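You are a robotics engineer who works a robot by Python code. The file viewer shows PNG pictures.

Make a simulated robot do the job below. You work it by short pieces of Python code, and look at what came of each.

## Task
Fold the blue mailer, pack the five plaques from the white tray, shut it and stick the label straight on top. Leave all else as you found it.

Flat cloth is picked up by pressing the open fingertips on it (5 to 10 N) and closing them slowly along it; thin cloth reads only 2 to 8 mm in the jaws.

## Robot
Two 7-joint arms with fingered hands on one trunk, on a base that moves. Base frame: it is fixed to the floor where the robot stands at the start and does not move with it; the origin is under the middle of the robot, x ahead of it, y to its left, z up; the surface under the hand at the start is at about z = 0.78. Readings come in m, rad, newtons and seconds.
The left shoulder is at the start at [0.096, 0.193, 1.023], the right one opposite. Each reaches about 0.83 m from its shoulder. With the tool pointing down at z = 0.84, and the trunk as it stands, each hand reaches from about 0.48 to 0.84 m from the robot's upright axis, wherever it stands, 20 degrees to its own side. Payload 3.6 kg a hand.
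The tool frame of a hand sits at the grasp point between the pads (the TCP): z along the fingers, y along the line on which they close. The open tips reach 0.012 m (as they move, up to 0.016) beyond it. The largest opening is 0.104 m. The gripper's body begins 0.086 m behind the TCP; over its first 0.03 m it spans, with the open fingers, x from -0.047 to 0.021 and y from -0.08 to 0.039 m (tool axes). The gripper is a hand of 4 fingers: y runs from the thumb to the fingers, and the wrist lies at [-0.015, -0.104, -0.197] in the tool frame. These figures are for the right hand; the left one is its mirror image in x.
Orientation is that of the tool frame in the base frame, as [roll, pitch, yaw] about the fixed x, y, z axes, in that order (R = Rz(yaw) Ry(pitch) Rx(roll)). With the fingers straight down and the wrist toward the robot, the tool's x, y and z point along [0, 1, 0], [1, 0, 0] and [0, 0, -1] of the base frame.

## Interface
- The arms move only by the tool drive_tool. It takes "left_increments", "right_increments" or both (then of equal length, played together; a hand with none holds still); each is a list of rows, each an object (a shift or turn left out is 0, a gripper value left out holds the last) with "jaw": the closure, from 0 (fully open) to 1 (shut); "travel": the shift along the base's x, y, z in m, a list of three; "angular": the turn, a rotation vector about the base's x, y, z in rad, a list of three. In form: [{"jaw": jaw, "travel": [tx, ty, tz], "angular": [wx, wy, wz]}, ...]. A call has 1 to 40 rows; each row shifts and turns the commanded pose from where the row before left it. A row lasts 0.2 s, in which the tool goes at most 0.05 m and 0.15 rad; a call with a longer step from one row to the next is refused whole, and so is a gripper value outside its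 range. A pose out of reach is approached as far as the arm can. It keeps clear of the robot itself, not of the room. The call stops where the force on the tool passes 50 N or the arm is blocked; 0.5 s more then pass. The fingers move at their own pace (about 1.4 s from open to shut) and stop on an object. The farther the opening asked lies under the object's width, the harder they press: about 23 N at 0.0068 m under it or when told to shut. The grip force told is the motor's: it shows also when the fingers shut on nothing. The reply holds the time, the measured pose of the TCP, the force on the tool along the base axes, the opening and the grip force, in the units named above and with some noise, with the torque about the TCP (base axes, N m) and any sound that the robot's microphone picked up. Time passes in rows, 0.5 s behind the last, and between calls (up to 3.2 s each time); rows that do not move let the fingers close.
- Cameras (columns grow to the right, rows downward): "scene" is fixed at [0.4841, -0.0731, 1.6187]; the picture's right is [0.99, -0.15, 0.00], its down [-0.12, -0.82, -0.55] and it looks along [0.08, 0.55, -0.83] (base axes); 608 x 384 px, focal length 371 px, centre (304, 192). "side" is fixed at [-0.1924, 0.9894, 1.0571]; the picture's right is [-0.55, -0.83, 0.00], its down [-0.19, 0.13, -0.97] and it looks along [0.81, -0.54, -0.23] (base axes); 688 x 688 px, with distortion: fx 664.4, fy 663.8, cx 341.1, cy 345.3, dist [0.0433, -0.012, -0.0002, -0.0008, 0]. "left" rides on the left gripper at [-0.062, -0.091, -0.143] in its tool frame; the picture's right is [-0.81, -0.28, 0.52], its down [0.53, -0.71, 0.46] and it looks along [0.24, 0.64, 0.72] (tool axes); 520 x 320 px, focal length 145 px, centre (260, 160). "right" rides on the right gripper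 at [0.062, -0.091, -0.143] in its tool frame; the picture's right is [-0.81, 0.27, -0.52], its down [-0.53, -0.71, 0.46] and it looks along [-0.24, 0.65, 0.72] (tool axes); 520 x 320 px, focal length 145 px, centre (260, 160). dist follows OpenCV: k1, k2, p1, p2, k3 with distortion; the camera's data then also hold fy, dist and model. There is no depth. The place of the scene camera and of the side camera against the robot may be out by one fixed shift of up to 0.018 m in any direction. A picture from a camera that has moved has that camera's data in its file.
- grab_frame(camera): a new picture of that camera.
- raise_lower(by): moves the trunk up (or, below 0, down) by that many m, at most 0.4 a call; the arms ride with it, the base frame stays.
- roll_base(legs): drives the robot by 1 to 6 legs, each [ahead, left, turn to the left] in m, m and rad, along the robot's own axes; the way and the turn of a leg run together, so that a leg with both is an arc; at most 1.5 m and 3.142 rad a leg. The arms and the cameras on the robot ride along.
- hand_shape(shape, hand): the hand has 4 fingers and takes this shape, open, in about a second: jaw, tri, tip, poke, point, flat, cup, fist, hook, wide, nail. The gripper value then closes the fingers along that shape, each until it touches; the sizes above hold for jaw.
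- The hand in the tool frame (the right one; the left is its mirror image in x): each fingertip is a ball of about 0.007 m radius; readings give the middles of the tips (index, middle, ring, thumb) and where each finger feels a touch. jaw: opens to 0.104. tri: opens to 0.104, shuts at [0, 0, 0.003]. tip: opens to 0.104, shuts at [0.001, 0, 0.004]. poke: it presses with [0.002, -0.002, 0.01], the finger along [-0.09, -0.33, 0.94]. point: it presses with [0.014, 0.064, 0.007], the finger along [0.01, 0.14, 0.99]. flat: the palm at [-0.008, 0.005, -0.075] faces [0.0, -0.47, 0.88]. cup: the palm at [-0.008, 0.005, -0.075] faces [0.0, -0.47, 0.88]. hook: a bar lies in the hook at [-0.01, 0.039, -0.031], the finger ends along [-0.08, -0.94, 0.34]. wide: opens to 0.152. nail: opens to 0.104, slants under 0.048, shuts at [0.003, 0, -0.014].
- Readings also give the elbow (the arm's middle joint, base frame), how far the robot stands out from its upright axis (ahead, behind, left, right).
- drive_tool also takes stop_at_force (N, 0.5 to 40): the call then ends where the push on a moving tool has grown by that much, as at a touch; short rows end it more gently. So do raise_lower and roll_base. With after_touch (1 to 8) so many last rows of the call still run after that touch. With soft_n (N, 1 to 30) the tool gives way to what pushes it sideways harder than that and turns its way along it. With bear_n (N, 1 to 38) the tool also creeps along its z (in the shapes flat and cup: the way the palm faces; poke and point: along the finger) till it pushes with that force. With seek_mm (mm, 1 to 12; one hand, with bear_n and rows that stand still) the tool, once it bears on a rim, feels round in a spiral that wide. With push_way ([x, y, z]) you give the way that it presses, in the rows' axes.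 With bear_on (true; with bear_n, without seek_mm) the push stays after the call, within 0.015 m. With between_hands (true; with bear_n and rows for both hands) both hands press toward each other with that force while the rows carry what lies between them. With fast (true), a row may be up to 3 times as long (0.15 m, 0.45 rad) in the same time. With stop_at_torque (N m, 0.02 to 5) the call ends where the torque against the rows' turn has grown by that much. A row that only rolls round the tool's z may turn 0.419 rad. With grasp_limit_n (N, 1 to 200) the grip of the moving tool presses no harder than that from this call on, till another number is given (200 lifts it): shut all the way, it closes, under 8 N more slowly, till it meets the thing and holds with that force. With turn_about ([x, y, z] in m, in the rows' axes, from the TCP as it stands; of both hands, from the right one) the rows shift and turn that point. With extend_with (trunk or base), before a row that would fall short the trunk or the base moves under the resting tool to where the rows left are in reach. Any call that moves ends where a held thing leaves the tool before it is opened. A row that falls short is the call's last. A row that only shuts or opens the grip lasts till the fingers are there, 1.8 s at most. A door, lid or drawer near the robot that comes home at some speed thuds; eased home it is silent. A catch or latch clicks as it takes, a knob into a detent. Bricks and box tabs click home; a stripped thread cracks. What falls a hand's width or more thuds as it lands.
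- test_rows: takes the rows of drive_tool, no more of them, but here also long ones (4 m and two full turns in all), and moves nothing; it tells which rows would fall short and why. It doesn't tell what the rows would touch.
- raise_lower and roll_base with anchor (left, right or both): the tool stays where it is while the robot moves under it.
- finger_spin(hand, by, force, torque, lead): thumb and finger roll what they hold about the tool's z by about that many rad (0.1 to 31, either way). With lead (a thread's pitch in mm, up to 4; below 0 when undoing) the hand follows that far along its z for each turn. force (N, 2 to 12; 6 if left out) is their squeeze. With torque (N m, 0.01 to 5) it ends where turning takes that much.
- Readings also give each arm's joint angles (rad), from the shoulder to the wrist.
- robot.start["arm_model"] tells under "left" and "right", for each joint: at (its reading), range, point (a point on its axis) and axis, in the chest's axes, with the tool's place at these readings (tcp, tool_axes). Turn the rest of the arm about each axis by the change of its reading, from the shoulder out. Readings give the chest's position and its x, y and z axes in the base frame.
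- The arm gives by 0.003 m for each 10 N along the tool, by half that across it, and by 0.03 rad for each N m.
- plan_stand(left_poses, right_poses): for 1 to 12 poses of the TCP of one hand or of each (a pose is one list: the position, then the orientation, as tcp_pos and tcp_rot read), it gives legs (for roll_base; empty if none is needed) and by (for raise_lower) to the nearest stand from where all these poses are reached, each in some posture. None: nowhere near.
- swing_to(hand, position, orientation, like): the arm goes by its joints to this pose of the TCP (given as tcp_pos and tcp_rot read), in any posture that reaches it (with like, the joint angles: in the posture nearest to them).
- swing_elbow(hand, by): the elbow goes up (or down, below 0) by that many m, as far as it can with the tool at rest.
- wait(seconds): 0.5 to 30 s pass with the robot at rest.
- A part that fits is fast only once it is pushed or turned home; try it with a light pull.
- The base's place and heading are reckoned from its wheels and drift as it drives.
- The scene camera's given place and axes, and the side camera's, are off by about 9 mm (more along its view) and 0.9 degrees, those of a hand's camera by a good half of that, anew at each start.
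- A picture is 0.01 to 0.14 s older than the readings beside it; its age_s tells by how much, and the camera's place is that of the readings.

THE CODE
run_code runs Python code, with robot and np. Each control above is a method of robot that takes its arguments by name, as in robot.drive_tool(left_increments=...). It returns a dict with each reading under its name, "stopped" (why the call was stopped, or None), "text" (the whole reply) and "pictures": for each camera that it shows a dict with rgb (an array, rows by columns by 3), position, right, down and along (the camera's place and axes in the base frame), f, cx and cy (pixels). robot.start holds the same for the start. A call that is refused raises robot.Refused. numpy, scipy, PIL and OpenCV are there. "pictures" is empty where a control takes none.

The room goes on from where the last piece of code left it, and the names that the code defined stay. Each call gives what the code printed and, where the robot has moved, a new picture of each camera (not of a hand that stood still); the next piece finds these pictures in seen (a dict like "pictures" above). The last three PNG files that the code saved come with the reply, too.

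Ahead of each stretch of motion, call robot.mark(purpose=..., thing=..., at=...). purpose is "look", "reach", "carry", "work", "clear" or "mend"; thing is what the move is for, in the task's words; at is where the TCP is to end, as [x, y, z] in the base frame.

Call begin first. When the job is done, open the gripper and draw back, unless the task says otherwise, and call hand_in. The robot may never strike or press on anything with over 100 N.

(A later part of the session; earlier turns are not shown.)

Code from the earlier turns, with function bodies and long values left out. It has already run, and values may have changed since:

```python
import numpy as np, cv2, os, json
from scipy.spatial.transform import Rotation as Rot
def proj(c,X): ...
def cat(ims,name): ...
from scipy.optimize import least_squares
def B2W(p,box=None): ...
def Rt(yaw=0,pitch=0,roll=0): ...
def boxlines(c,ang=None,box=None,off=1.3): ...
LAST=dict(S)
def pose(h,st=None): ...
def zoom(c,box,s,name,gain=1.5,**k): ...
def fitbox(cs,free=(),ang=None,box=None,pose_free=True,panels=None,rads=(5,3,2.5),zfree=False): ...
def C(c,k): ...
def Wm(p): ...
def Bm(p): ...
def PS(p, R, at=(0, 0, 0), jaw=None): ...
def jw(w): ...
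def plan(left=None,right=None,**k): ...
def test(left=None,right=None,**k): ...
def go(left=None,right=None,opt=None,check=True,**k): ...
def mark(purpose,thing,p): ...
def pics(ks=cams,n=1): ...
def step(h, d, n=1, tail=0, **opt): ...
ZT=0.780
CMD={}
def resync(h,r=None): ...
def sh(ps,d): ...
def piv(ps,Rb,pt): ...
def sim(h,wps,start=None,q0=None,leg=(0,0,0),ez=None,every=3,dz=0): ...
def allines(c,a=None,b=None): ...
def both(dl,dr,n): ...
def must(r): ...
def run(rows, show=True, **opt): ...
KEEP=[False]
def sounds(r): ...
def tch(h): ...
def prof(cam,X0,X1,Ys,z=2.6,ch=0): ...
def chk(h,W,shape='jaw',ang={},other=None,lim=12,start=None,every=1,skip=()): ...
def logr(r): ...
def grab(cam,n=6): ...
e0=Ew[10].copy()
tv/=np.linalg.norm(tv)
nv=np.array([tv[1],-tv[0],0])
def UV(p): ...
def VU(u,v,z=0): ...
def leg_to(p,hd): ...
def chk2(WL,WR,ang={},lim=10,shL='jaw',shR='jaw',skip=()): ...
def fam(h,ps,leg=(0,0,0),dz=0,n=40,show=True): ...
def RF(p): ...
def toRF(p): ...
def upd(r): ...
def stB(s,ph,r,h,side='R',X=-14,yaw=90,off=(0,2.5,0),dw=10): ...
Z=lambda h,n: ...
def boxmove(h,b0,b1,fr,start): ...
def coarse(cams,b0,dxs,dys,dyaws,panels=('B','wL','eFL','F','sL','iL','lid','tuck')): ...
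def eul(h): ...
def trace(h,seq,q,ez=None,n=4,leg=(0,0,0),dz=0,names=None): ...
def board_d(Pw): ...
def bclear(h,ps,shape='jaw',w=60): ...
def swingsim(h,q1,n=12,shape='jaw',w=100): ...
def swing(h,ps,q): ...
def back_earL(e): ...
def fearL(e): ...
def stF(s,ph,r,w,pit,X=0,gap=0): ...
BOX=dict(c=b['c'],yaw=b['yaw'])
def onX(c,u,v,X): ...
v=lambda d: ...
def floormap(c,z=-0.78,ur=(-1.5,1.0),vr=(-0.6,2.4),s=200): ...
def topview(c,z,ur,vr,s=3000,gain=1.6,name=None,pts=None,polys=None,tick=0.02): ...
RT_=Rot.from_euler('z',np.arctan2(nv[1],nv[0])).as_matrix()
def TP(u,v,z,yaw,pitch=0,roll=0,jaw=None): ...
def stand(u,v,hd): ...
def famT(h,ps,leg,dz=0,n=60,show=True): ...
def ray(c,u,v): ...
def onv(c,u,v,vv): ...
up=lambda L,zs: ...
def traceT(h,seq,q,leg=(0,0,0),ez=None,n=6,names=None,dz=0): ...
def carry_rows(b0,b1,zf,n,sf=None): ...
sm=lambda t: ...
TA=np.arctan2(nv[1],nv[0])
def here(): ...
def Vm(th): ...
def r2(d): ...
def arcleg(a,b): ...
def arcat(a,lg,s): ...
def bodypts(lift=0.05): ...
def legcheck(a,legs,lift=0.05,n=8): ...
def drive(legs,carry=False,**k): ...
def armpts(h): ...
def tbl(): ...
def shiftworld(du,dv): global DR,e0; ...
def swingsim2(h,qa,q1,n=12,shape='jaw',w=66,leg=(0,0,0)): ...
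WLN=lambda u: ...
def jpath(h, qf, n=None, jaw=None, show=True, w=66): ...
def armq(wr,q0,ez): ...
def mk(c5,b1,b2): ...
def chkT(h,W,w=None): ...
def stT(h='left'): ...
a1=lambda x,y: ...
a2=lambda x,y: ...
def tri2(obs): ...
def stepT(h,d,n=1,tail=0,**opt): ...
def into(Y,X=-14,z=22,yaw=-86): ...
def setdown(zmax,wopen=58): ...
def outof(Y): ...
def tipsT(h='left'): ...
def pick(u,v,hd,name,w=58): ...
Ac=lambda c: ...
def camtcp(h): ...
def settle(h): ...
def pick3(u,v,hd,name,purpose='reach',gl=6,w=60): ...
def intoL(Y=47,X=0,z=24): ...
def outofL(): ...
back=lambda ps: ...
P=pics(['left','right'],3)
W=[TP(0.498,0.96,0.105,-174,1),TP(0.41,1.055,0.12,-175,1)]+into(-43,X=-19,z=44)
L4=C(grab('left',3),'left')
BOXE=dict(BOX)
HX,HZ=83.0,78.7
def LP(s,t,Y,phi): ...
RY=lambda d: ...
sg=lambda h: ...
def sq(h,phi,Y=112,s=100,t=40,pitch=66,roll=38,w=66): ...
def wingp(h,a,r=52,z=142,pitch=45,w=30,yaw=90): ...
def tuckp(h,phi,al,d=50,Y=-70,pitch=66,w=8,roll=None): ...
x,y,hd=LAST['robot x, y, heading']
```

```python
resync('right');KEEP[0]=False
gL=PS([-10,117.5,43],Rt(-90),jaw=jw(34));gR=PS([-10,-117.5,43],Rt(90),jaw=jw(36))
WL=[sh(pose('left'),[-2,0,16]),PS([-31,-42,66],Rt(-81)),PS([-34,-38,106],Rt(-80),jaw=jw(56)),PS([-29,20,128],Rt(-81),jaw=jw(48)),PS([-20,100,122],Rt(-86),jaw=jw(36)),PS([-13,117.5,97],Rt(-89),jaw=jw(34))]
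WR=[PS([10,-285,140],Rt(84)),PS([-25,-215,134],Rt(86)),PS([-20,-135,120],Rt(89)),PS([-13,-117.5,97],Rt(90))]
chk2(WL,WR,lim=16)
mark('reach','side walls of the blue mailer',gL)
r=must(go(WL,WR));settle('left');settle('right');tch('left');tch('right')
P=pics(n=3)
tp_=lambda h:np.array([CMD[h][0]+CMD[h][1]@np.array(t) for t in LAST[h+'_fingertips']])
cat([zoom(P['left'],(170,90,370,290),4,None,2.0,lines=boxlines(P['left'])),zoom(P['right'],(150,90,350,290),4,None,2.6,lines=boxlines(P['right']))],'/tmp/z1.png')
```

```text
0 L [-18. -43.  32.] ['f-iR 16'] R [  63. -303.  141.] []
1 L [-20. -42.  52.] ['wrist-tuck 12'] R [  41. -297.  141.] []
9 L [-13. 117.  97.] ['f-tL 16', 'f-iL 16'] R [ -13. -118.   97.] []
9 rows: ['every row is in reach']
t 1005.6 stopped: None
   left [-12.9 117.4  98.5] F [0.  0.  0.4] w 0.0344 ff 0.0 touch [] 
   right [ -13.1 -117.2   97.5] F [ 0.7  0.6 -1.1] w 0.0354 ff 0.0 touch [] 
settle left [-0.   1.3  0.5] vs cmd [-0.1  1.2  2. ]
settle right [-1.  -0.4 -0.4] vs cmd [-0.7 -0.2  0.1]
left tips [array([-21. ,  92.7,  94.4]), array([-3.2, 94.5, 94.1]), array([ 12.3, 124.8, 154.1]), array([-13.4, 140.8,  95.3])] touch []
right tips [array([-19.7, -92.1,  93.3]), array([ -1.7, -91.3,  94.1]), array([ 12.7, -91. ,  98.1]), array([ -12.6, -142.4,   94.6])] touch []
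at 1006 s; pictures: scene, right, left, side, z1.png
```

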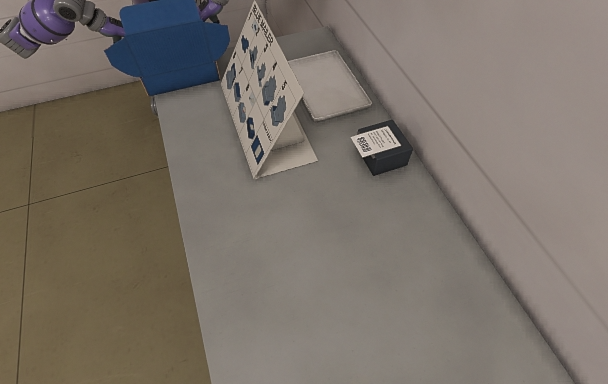

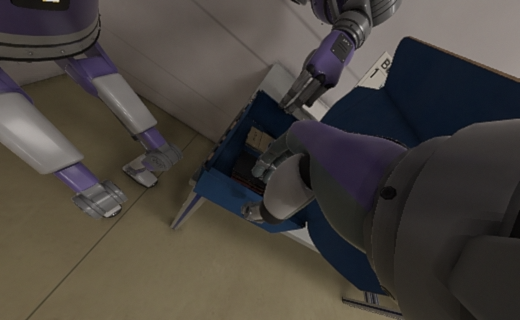

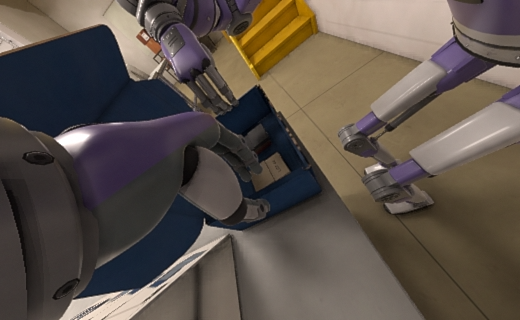

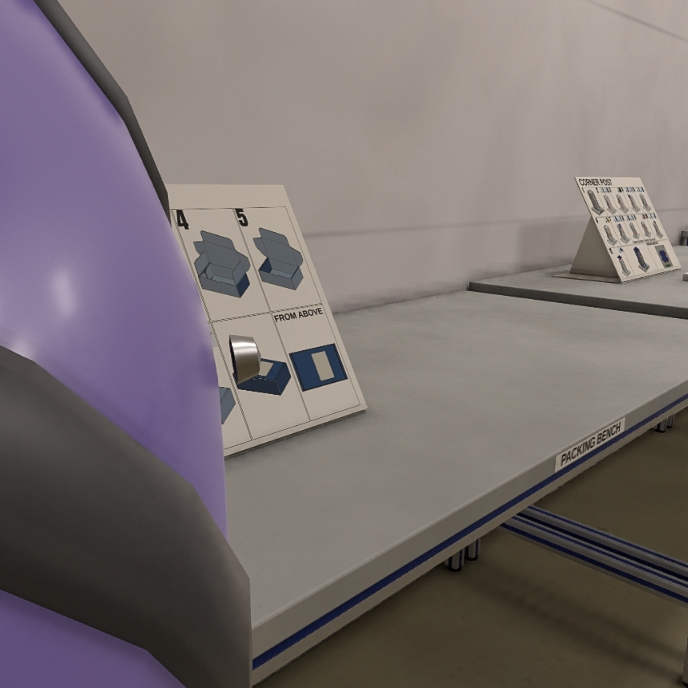

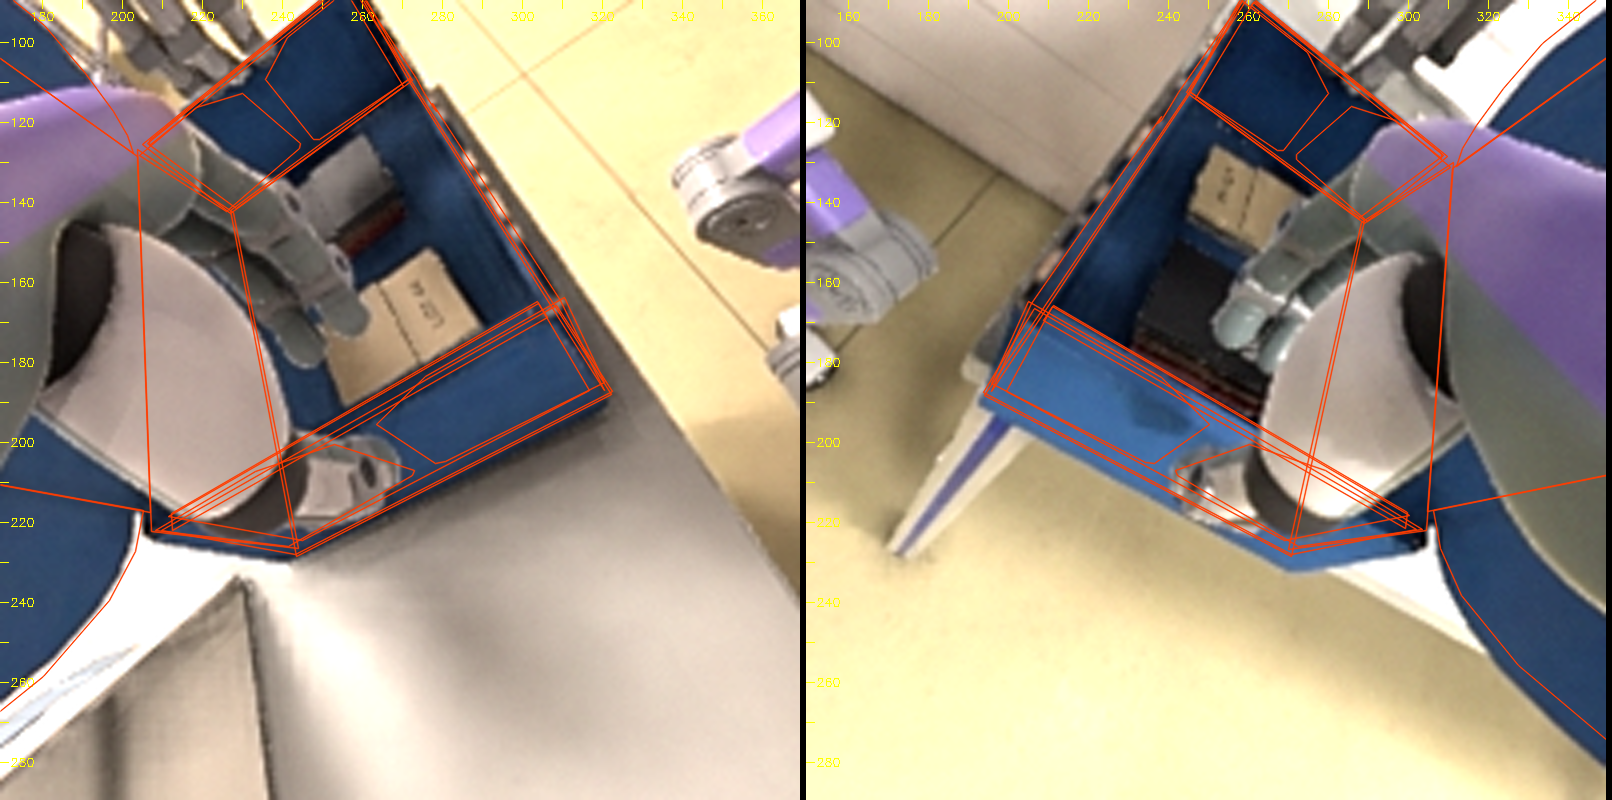

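```python
gL=PS([-6,117.5,43],Rt(-90),jaw=jw(28));gR=PS([-15,-117.5,43],Rt(90),jaw=jw(28))
r=must(go([gL],[gR],v=0.02))
r=run({'left_increments':[dict(travel=[0,0,0]),dict(jaw=1.0)],'right_increments':[dict(travel=[0,0,0]),dict(jaw=1.0)]},grasp_limit_n=16)
tch('left');tch('right');print(LAST['left_joint angles'],LAST['right_joint angles'])
```

```text
4 rows: ['every row is in reach']
  !! left off its command by [ 1.7 -0.8  5. ]
t 1006.9 stopped: None
   left [ -4.3 116.7  48. ] F [-0.6 -2.1 16.5] w 0.0294 ff 0.2 touch [2] 
   right [ -14.9 -116.6   42.3] F [-0.5 -0.4 -0.7] w 0.0269 ff 0.0 touch [] 
t 1009.8 stopped: None
   left [ -4.6 116.7  45.6] F [ 0.2 -2.5 14.1] w 0.0066 ff 16.0 touch [0, 1, 2, 3] 
   right [ -14.9 -116.6   42.4] F [-0.3  0.5  0.1] w 0.0057 ff 15.7 touch [0, 1, 2, 3] 
left tips [array([-12.8, 108.9,  42.1]), array([  4. , 109.3,  41.5]), array([ 21. , 120.9, 110. ]), array([ -4.9, 127.7,  43.8])] touch [array([-12.8, 113.3,  43.9]), array([  4.9, 112.8,  41.7]), array([ 22. , 114.7,  80.5]), array([ -4.2, 122.7,  43.7])]
right tips [array([ -19.8, -108.8,   38. ]), array([  -4.4, -109.1,   38.9]), array([  13. , -108.6,   42.9]), array([ -14.7, -127.6,   39.2])] touch [array([ -20.2, -114. ,   38.5]), array([  -4.3, -113.6,   39.4]), array([  13.1, -113.5,   42.3]), array([ -15.4, -122.1,   39.5])]
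[1.443, 1.503, -0.787, 2.379, 1.897, -1.059, -0.604] [1.672, 0.703, -0.948, 2.147, -1.496, 1.414, 2.679]
at 1010 s; pictures: scene, right, left, side
```

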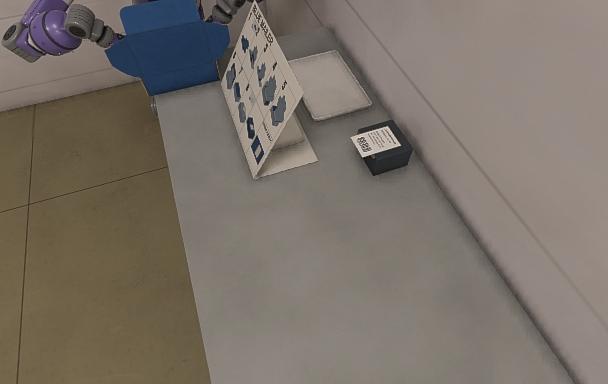

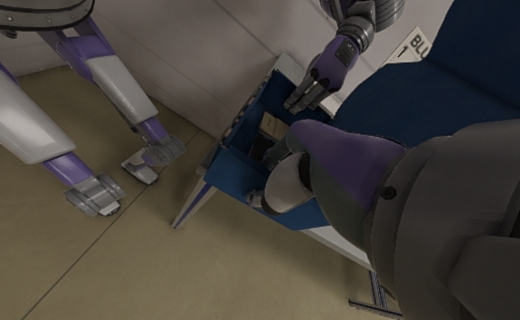

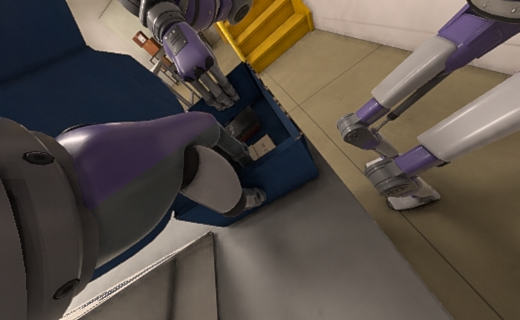

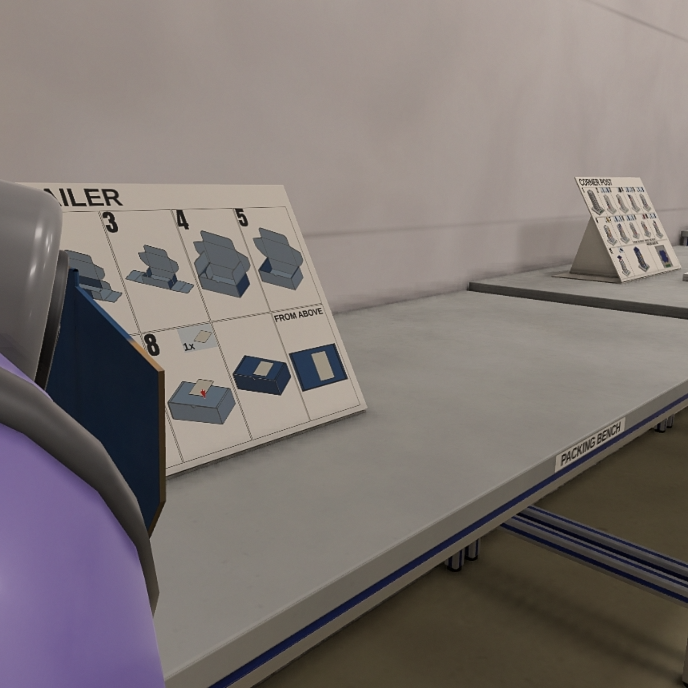

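```python
mark('mend','left wall of the blue mailer',Wm([-5,117.5,59]))
r=run({'left_increments':[dict(jaw=jw(14))]},show=False)
g=PS([-5,117.5,59],Rt(-90))
r=run(plan(left=[g],v=0.008),show=False)
r=run({'left_increments':[dict(jaw=1.0)]},grasp_limit_n=16)
tch('left');tch('right');print(Bm(CMD['left'][0]),Bm(CMD['right'][0]))
```

```text
!! left off its command by [ 2.3 -2.4  4.1]
t 1014.4 stopped: None
   left [ -3.1 118.   56.4] F [ 0.  -0.7  0.1] w 0.0075 ff 15.9 touch [0, 1, 3] 
   right [ -14.1 -115.8   43.8] F [-0.5  0.3  0. ] w 0.0058 ff 15.6 touch [0, 1, 2, 3] 
left tips [array([-11.5, 108.3,  52.6]), array([  5.3, 109.3,  52.3]), array([ 22. , 125.2, 117.6]), array([ -2.8, 128.4,  54.7])] touch [array([-11. , 113.6,  52.5]), array([  5.9, 114.8,  52.1]), None, array([ -3.2, 122.7,  54.8])]
right tips [array([ -19. , -108. ,   39.4]), array([  -3. , -106.9,   40. ]), array([  13.8, -107.8,   44.3]), array([ -14.2, -127.6,   41.4])] touch [array([ -18.7, -112.7,   39.3]), array([  -3.9, -112.6,   39.5]), array([  13.6, -112.7,   44.1]), array([ -13.4, -121.5,   41.5])]
[ -5.  117.5  59. ] [ -15.  -117.5   43. ]
at 1014 s; pictures: scene, left, side
```

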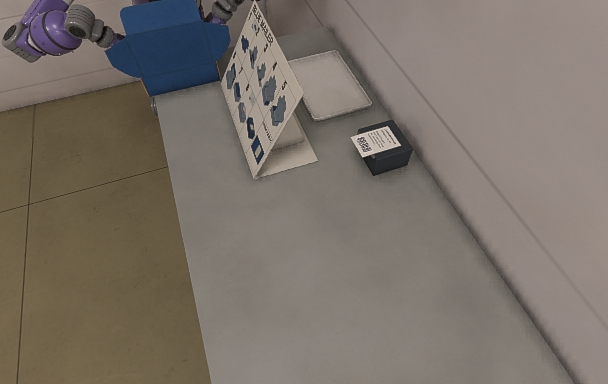

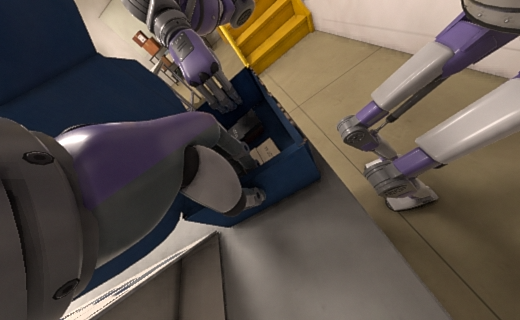

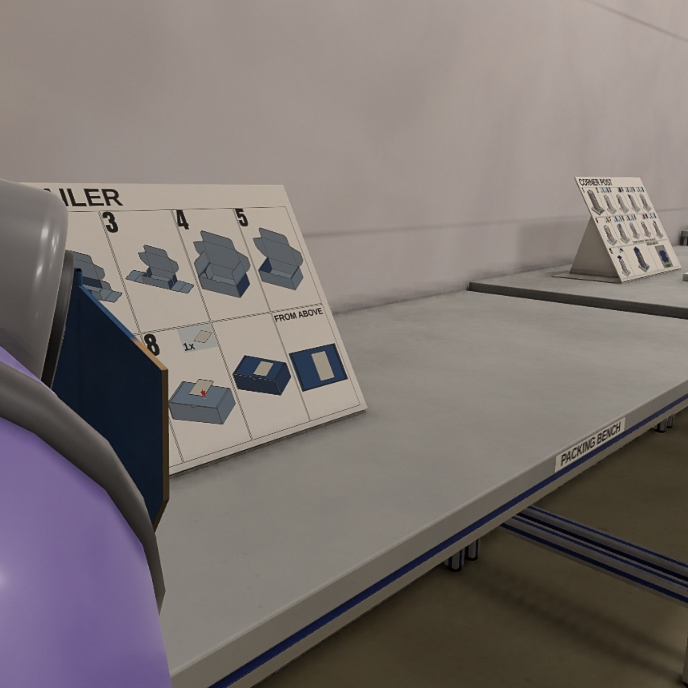

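```python
BOX['c']=Wm([1,0.5,0])*[1,1,0];resync('left');resync('right');KEEP[0]=True
mark('carry','blue mailer',pose('left')[0]+[0,0,0.04])
rows,PP=carry_rows(BOX,BOX,lambda t:0.04*sm(t),7)
rows={k:v+[dict(travel=[0,0,0])]*4 for k,v in rows.items()}
r=must(run(rows));print(r['left_mean force'],r['right_mean force'],r['left_moment'],r['right_moment'])
a0=here();a1=np.array([-0.02,1.54,-85]);a2=np.array([-0.45,1.10,-5]);a3=np.array([-0.40,0.125,0])
legs=[arcleg(a0,a1),arcleg(a1,a2),arcleg(a2,a3)];print(np.round(legs,3));legcheck(a0,legs,lift=0.04,n=6)
P=pics(['left','right','side'],2);bl=dict(c=BOX['c']+[0,0,0.04],yaw=BOX['yaw'])
cat([zoom(P['left'],(150,50,370,270),3.6,None,2.0,lines=boxlines(P['left'],None,bl)),zoom(P['right'],(150,50,370,270),3.6,None,2.6,lines=boxlines(P['right'],None,bl))],'/tmp/z1.png')
```

```text
t 1017.3 stopped: None
   left [ -3.6 117.2  95.5] F [ 0.3 -0.8 -1.1] w 0.0071 ff 15.6 touch [0, 1, 3] 
   right [ -14.8 -117.5   83.2] F [-0.3  1.1 -1.3] w 0.0057 ff 15.6 touch [0, 1, 2, 3] 
[-0.77, -0.45, -1.11] [1.03, 0.5, -1.34] [-0.02, 0.03, -0.01] [0.04, 0.02, 0.04]
[[-0.098 -0.12   0.288]
 [ 0.008 -0.668  1.396]
 [ 0.093 -0.972  0.087]]
[  0.08   1.46 -98.74] table 0.32 board 47 umax 0.61
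[  0.06   1.47 -95.99] table 0.34 board 72 umax 0.60
[  0.04   1.49 -93.24] table 0.36 board 98 umax 0.59
[  0.02   1.51 -90.5 ] table 0.38 board 124 umax 0.58
[  0.     1.52 -87.75] table 0.39 board 151 umax 0.57
[ -0.02   1.54 -85.  ] table 0.41 board 177 umax 0.55
[ -0.13   1.52 -71.67] table 0.40 board 223 umax 0.46
[ -0.23   1.47 -58.33] table 0.41 board 224 umax 0.34
[ -0.32   1.4  -45.  ] table 0.41 board 219 umax 0.21
[ -0.38   1.31 -31.67] table 0.42 board 213 umax 0.14
[ -0.43   1.21 -18.33] table 0.44 board 208 umax 0.07
[-0.45  1.1  -5.  ] table 0.45 board 204 umax 0.05
[-0.45  0.94 -4.17] table 0.45 board 178 umax 0.05
[-0.44  0.77 -3.33] table 0.44 board 173 umax 0.06
[-0.44  0.61 -2.5 ] table 0.44 board 166 umax 0.07
[-0.43  0.45 -1.67] table 0.43 board 185 umax 0.08
[-0.41  0.29 -0.83] table 0.41 board 186 umax 0.09
[-0.4   0.12  0.  ] table 0.40 board 247 umax 0.11
at 1017 s; pictures: scene, right, left, side, z1.png
```

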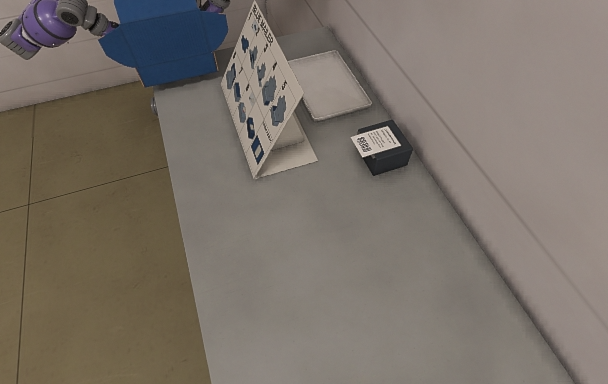

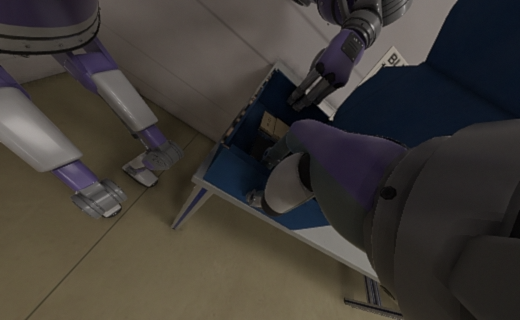

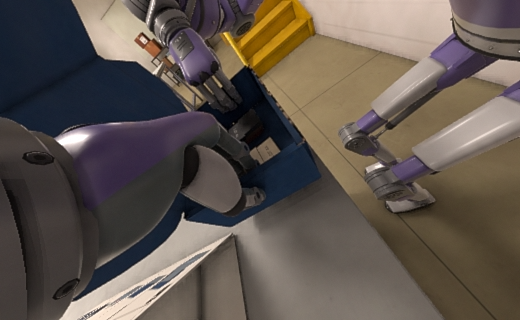

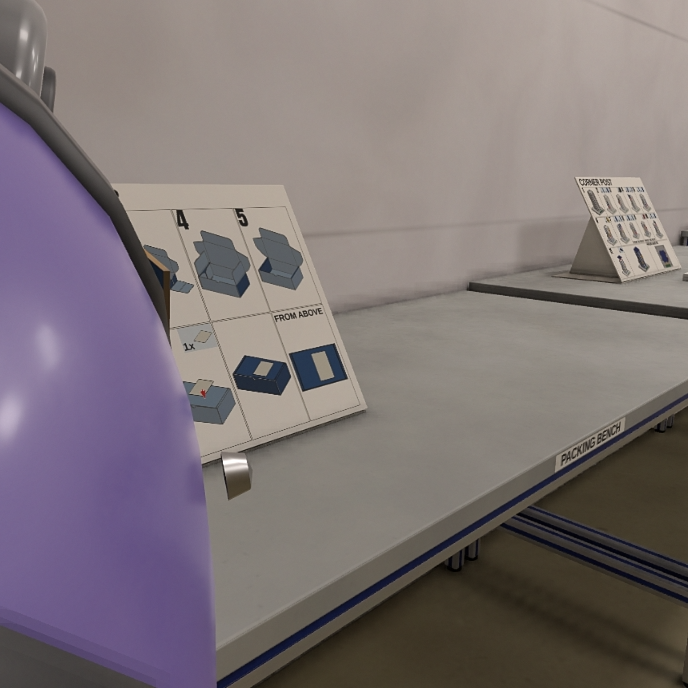

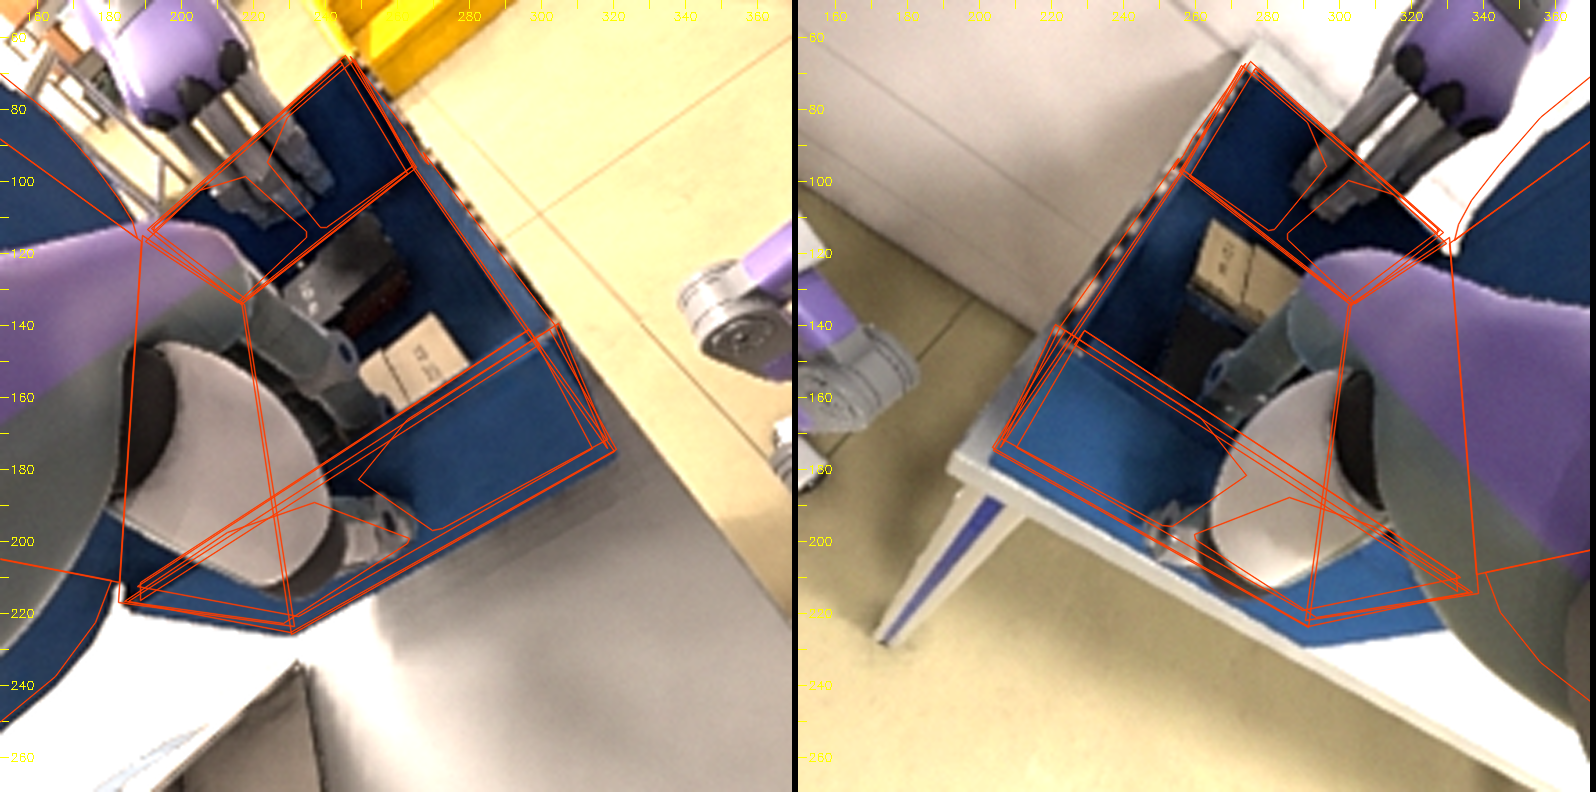

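```python
mark('carry','blue mailer',VU(0.2,0.24,0.095))
r=drive(legs,carry=True)
P=pics(n=3);bl=dict(c=BOX['c']+[0,0,0.04],yaw=BOX['yaw'])
ims=[zoom(P['scene'],(60,130,340,384),3,None,1.6,lines=boxlines(P['scene'],None,bl)),zoom(P['side'],(434,170,688,424),3,None,1.7,lines=boxlines(P['side'],None,bl))]
cat(ims,'/tmp/z1.png')
```

```text
NEW KEYS {'cut short': 'leg 2'}
t 1033.5 None [-0.452  0.105 -3.396] ['cut short: leg 2']
   left [ -7.7 120.7  96.4] F [ 0.4 -2.9 -1.6] w 0.0054 ff 16.4
   right [ -18.1 -113.7   82.3] F [-0.1  3.  -1.3] w 0.0054 ff 16.1
at 1034 s; pictures: scene, right, left, side, z1.png
```

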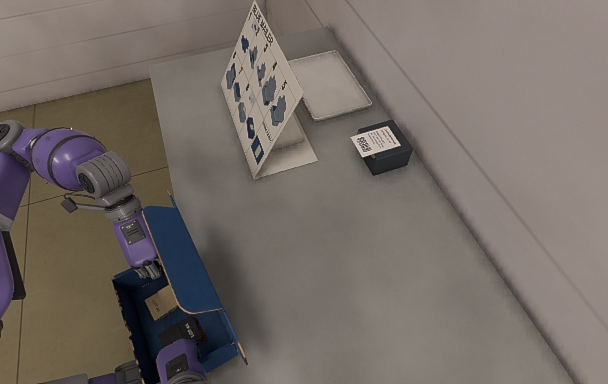

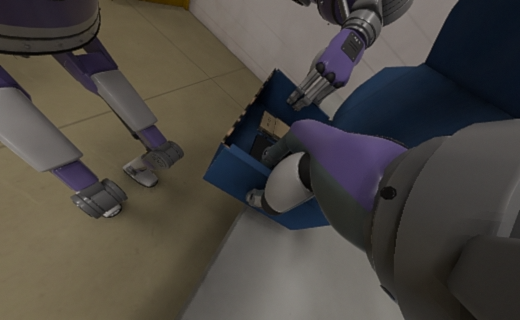

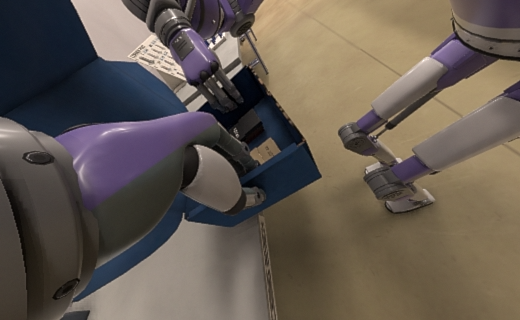

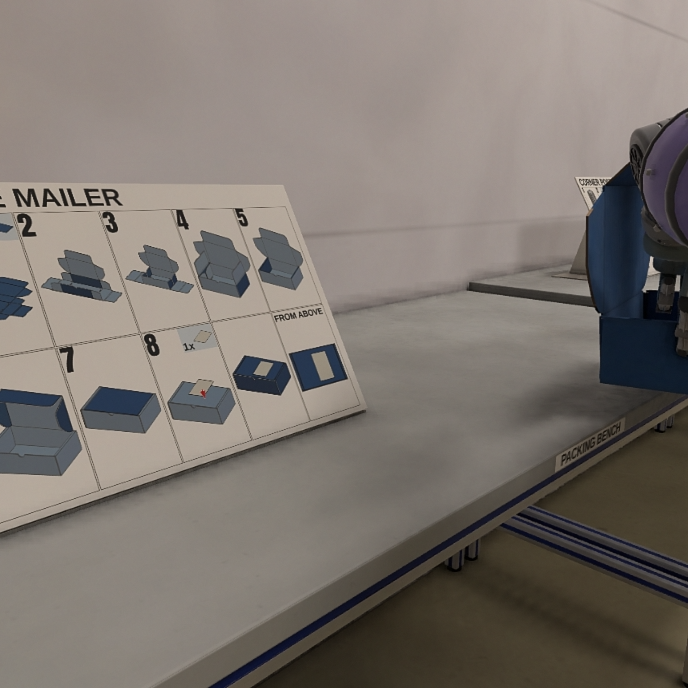

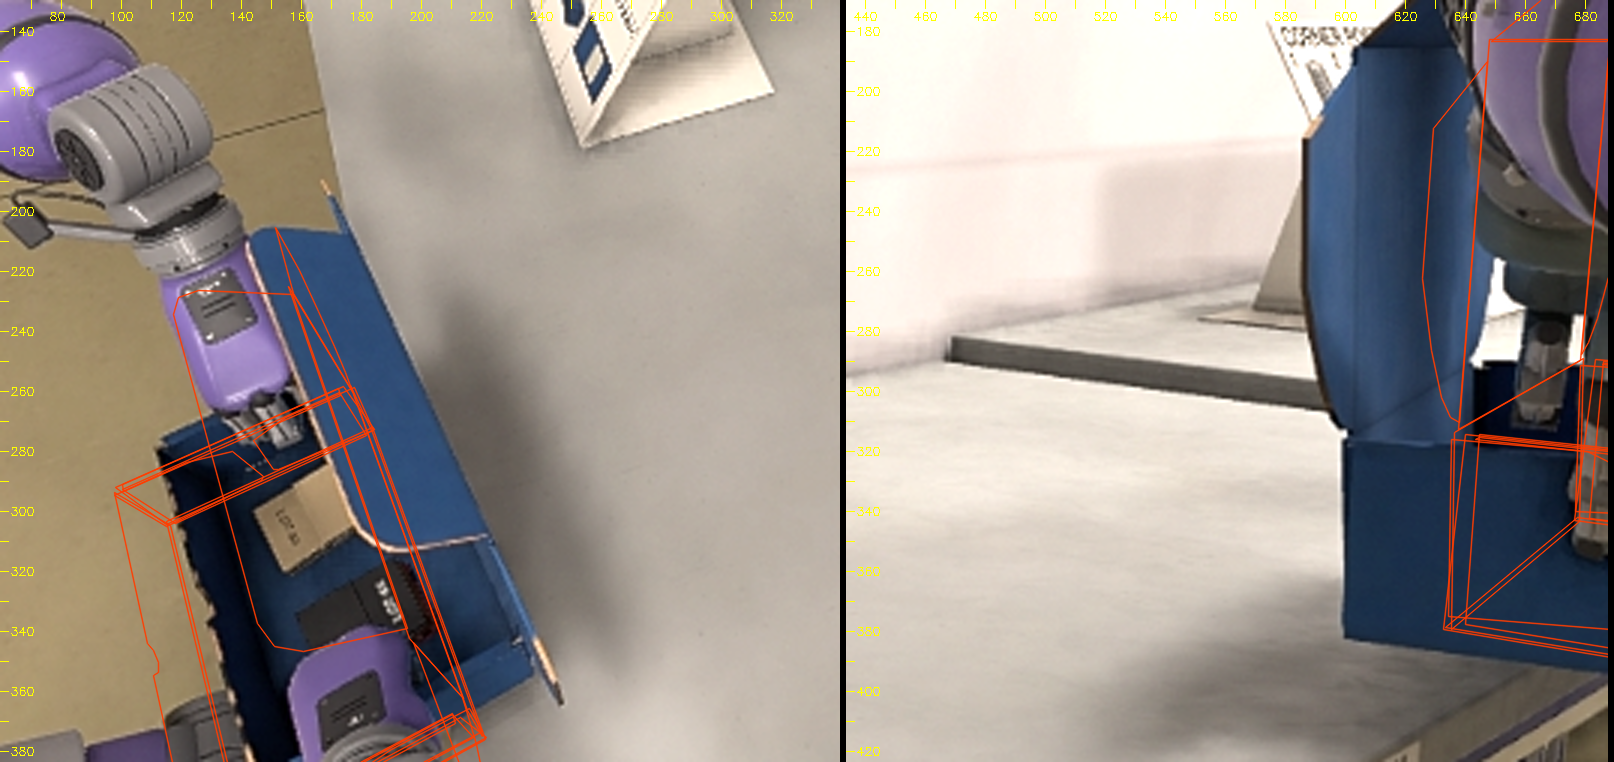

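```python
BOX['c']=Wm([-3.7,3.6,0])*[1,1,0]
bo=dict(c=BOX['c']+[0,0,0.039],yaw=BOX['yaw'])
a,b=fitbox([P['left'],P['right']],free=('lid','tuck','wL','wR'),box=bo,rads=(3,2.5));print(Bm(b['c']+[0,0,ZT]).round(1))
obs=[(P['scene'],(113,278.5),(-79,121,78)),(P['scene'],(222,308),(88.5,-109.5,226)),(P['scene'],(177,207),(88.5,109.5,226)),(P['side'],(599.5,382),(77,122,0)),(P['side'],(599.5,314),(83,122,79))]
def f(x):
    b=dict(c=bo['c']+[x[0],x[1],0],yaw=bo['yaw']+x[2]);return np.concatenate([proj(c,B2W(np.array(p)/1000+[0,0,ZT],b))[0]-uv for c,uv,p in obs])
s=least_squares(f,[0,0,0]);print(s.x,s.fun.round(1))
bw=dict(c=bo['c']+[s.x[0],s.x[1],0],yaw=bo['yaw']+s.x[2])
a,bw=fitbox([P['scene'],P['side']],free=('lid','tuck','wL','wR'),box=bw,rads=(3,2))
print(((bw['c']-bo['c'])*1000).round(1),np.degrees(bw['yaw']-bo['yaw']))
ims=[zoom(P['scene'],(60,130,340,384),3,None,1.6,lines=boxlines(P['scene'],a,bw)),zoom(P['side'],(434,170,688,424),3,None,1.7,lines=boxlines(P['side'],a,bw))]
cat(ims,'/tmp/z1.png')
```

```text
fit n [128, 94] rms 1.65 dxy,yaw,z [-2.43  3.03 -0.28 -0.  ] {'lid': np.float64(-1.4), 'tuck': np.float64(60.8), 'wL': np.float64(-6.0), 'wR': np.float64(1.3)}
[-1.3  3.7 39. ]
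[0.03777475 0.02932282 0.07580839] [-0.2  0.6  1.5  2.4 -5.3 -0.  -2.3 -0.2 -1.3  1.9]
fit n [55, 19] rms 1.19 dxy,yaw,z [-2.31 -1.13 -1.25  0.  ] {'lid': np.float64(0.5), 'tuck': np.float64(47.4), 'wL': np.float64(2.7), 'wR': np.float64(3.8)}
[35.5 28.2  0. ] 3.090394325878826
at 1034 s; pictures: z1.png
```

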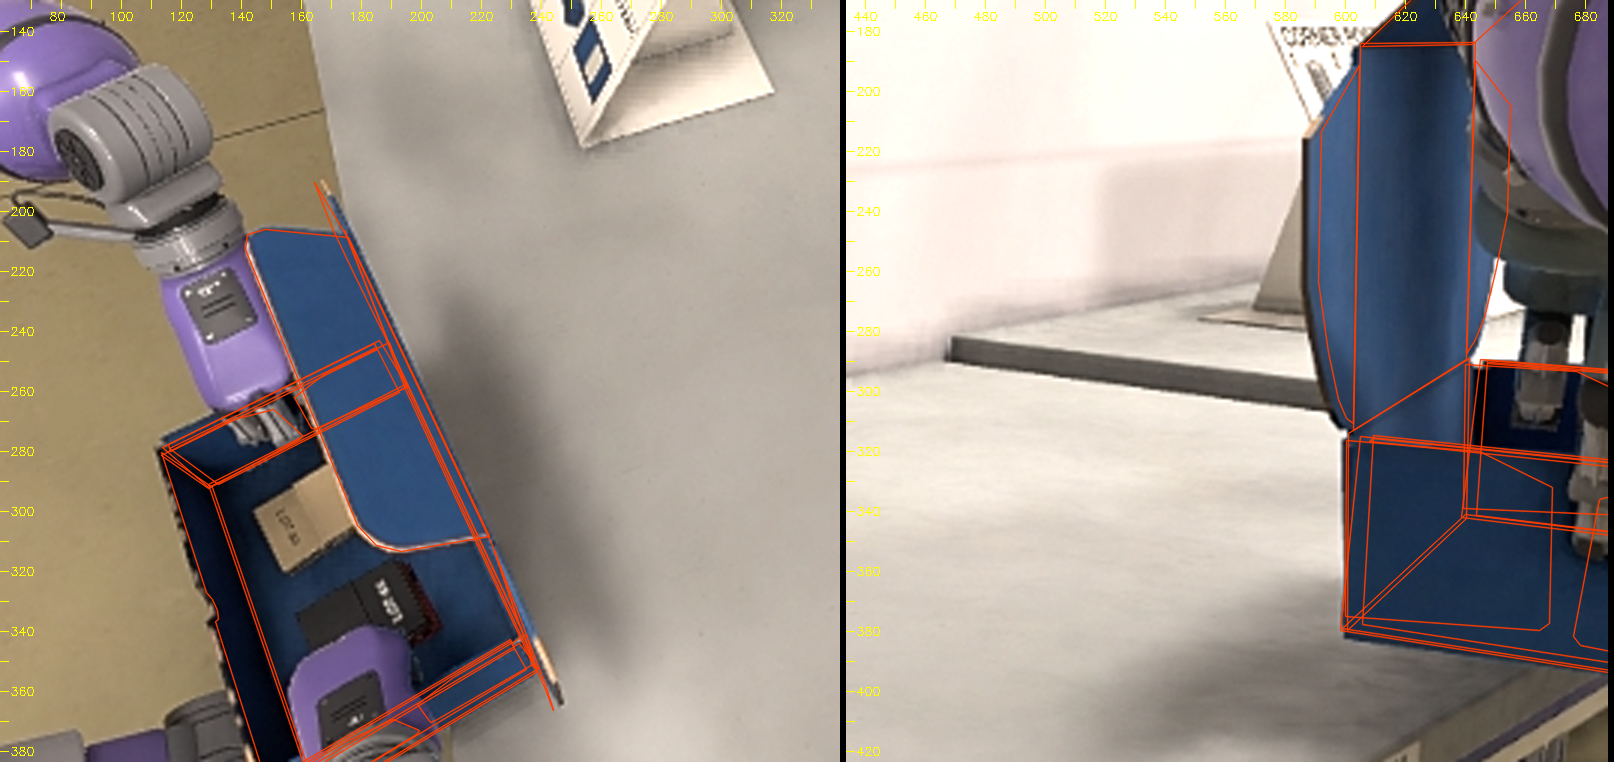

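```python
import inspect
def applyT(bw,bo):
    global DR,e0,nv,tv,TA,RT_
    a=bo['yaw']-bw['yaw'];R=Rot.from_euler('z',a).as_matrix();t=bo['c']-R@bw['c'];t[2]=0
    DR=(R@DR[0],R@DR[1]+t);e0=R@e0+t;nv=R@nv;tv=R@tv;TA=np.arctan2(nv[1],nv[0]);RT_=Rot.from_euler('z',TA).as_matrix()
applyT(bw,bo)
print(here(),UV(BOX['c']+[0,0,ZT]),np.degrees(BOX['yaw']-TA))
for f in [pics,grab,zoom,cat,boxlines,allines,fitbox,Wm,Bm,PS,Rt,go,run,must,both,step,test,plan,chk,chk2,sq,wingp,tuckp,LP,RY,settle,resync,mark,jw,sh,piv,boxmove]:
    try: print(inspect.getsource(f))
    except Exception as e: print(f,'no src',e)
```

```text
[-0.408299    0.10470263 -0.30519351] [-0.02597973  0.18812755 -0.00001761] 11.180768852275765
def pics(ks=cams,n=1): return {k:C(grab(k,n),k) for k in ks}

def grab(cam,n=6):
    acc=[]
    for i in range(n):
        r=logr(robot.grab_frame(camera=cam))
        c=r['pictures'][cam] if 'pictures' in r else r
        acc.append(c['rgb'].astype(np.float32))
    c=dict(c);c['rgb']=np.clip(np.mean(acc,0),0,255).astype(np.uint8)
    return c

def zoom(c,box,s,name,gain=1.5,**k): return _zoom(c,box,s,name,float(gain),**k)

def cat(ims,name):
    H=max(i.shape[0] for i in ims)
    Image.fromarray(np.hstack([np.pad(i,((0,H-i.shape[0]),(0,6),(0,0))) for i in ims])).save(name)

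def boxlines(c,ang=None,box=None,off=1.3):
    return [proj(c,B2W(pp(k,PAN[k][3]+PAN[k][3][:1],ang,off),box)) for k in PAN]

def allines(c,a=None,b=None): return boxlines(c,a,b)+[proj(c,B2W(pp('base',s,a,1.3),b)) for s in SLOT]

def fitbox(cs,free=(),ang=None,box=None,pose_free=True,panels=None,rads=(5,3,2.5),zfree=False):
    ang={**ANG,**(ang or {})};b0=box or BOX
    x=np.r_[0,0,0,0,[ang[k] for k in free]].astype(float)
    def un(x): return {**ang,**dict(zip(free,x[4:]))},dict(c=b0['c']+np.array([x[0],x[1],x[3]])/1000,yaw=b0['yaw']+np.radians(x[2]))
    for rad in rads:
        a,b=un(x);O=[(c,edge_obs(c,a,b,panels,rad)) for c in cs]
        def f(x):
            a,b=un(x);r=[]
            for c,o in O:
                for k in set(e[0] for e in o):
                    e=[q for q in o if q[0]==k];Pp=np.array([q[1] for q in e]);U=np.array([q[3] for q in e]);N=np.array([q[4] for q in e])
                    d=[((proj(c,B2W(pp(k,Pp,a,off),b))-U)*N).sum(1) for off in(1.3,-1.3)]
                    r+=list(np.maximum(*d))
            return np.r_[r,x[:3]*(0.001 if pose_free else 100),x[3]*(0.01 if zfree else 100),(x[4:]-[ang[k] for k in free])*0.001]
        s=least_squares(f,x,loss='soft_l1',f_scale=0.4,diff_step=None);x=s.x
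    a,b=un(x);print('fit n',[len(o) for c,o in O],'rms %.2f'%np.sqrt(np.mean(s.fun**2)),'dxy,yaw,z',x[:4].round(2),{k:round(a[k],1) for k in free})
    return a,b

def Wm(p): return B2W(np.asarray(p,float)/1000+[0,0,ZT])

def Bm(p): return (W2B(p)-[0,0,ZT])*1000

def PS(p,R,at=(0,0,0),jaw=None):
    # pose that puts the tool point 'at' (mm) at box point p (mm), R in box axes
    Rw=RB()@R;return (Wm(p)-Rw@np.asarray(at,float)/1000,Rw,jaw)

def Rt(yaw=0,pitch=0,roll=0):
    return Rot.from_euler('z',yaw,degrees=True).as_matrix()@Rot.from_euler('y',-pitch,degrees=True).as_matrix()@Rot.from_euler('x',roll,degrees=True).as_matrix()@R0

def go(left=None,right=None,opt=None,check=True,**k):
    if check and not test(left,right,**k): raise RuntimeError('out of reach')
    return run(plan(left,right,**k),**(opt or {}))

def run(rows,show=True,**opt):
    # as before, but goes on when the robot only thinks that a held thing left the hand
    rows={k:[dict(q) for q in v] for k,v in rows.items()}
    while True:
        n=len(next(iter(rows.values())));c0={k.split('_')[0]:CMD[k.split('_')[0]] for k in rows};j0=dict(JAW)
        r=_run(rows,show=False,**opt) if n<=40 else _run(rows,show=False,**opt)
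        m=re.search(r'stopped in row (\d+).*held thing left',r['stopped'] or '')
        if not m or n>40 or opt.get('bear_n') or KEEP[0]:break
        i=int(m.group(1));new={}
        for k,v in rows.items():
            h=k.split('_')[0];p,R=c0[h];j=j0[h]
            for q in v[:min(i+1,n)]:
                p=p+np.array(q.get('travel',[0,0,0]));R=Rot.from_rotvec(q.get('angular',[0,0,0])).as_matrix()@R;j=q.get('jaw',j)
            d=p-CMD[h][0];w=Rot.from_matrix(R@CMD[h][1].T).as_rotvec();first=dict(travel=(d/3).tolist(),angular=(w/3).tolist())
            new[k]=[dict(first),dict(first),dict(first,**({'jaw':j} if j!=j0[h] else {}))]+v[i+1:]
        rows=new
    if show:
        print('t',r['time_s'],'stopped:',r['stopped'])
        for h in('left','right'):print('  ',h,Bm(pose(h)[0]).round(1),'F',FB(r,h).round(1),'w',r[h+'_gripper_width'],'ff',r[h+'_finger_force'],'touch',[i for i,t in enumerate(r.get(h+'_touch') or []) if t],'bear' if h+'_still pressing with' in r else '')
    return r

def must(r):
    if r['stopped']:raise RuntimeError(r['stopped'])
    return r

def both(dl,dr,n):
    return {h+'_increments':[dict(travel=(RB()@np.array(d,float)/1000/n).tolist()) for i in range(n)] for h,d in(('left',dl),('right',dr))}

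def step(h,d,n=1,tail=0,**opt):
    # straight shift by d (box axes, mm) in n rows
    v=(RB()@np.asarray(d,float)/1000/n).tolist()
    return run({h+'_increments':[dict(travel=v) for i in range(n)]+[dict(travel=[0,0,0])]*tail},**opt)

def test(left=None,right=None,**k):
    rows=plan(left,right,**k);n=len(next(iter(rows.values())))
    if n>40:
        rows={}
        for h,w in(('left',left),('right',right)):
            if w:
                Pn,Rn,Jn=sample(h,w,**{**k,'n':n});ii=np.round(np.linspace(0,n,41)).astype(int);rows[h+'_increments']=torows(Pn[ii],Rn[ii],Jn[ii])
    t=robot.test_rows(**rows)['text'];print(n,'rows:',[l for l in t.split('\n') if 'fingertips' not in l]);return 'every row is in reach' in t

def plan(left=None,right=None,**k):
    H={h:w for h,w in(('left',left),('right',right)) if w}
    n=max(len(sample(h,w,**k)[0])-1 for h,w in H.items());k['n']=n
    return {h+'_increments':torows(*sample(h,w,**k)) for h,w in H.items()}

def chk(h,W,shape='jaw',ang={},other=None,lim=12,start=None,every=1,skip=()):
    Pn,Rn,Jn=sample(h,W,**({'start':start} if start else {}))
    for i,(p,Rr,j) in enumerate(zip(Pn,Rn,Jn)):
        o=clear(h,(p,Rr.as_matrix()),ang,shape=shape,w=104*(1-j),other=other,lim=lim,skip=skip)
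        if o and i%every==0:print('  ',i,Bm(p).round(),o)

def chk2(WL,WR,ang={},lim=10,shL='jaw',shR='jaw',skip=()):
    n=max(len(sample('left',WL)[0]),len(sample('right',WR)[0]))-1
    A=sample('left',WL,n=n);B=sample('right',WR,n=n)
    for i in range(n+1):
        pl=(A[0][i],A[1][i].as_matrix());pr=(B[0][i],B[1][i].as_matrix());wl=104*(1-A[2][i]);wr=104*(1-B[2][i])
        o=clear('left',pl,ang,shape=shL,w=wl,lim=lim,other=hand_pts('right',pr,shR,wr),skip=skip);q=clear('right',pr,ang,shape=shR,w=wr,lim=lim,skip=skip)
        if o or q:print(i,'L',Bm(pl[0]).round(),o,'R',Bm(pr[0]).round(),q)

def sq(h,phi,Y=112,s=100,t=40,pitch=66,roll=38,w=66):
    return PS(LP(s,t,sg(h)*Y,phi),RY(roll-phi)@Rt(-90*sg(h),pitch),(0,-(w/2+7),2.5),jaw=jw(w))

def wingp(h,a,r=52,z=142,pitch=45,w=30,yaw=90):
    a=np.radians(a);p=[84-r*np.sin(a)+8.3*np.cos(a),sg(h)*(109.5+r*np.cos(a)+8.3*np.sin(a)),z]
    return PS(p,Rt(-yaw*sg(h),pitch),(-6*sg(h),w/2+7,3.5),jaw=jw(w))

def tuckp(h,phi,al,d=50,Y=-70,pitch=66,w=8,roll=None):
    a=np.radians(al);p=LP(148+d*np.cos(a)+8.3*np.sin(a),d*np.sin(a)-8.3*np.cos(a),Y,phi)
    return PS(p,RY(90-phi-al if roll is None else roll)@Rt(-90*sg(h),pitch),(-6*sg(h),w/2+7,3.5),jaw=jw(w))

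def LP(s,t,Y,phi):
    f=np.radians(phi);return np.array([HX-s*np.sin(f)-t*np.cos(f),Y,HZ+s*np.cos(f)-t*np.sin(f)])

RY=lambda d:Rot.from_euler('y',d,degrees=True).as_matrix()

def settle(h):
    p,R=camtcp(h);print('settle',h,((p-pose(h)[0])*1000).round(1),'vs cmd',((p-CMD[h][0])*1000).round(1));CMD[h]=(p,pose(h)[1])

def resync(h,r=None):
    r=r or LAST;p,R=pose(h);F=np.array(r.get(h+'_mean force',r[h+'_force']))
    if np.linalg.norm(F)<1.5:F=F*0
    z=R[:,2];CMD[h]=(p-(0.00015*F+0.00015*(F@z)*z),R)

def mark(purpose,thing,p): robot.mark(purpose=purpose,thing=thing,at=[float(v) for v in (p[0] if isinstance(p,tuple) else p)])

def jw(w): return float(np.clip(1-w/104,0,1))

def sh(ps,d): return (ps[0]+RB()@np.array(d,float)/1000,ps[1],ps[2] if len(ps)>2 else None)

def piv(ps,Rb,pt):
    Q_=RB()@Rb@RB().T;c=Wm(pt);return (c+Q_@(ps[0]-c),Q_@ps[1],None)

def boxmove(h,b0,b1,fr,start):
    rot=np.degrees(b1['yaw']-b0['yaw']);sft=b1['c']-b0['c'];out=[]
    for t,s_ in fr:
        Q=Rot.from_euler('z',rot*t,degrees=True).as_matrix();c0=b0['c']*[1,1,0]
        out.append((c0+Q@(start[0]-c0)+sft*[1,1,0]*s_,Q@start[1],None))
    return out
at 1034 s; pictures: none, as the robot has not moved
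```

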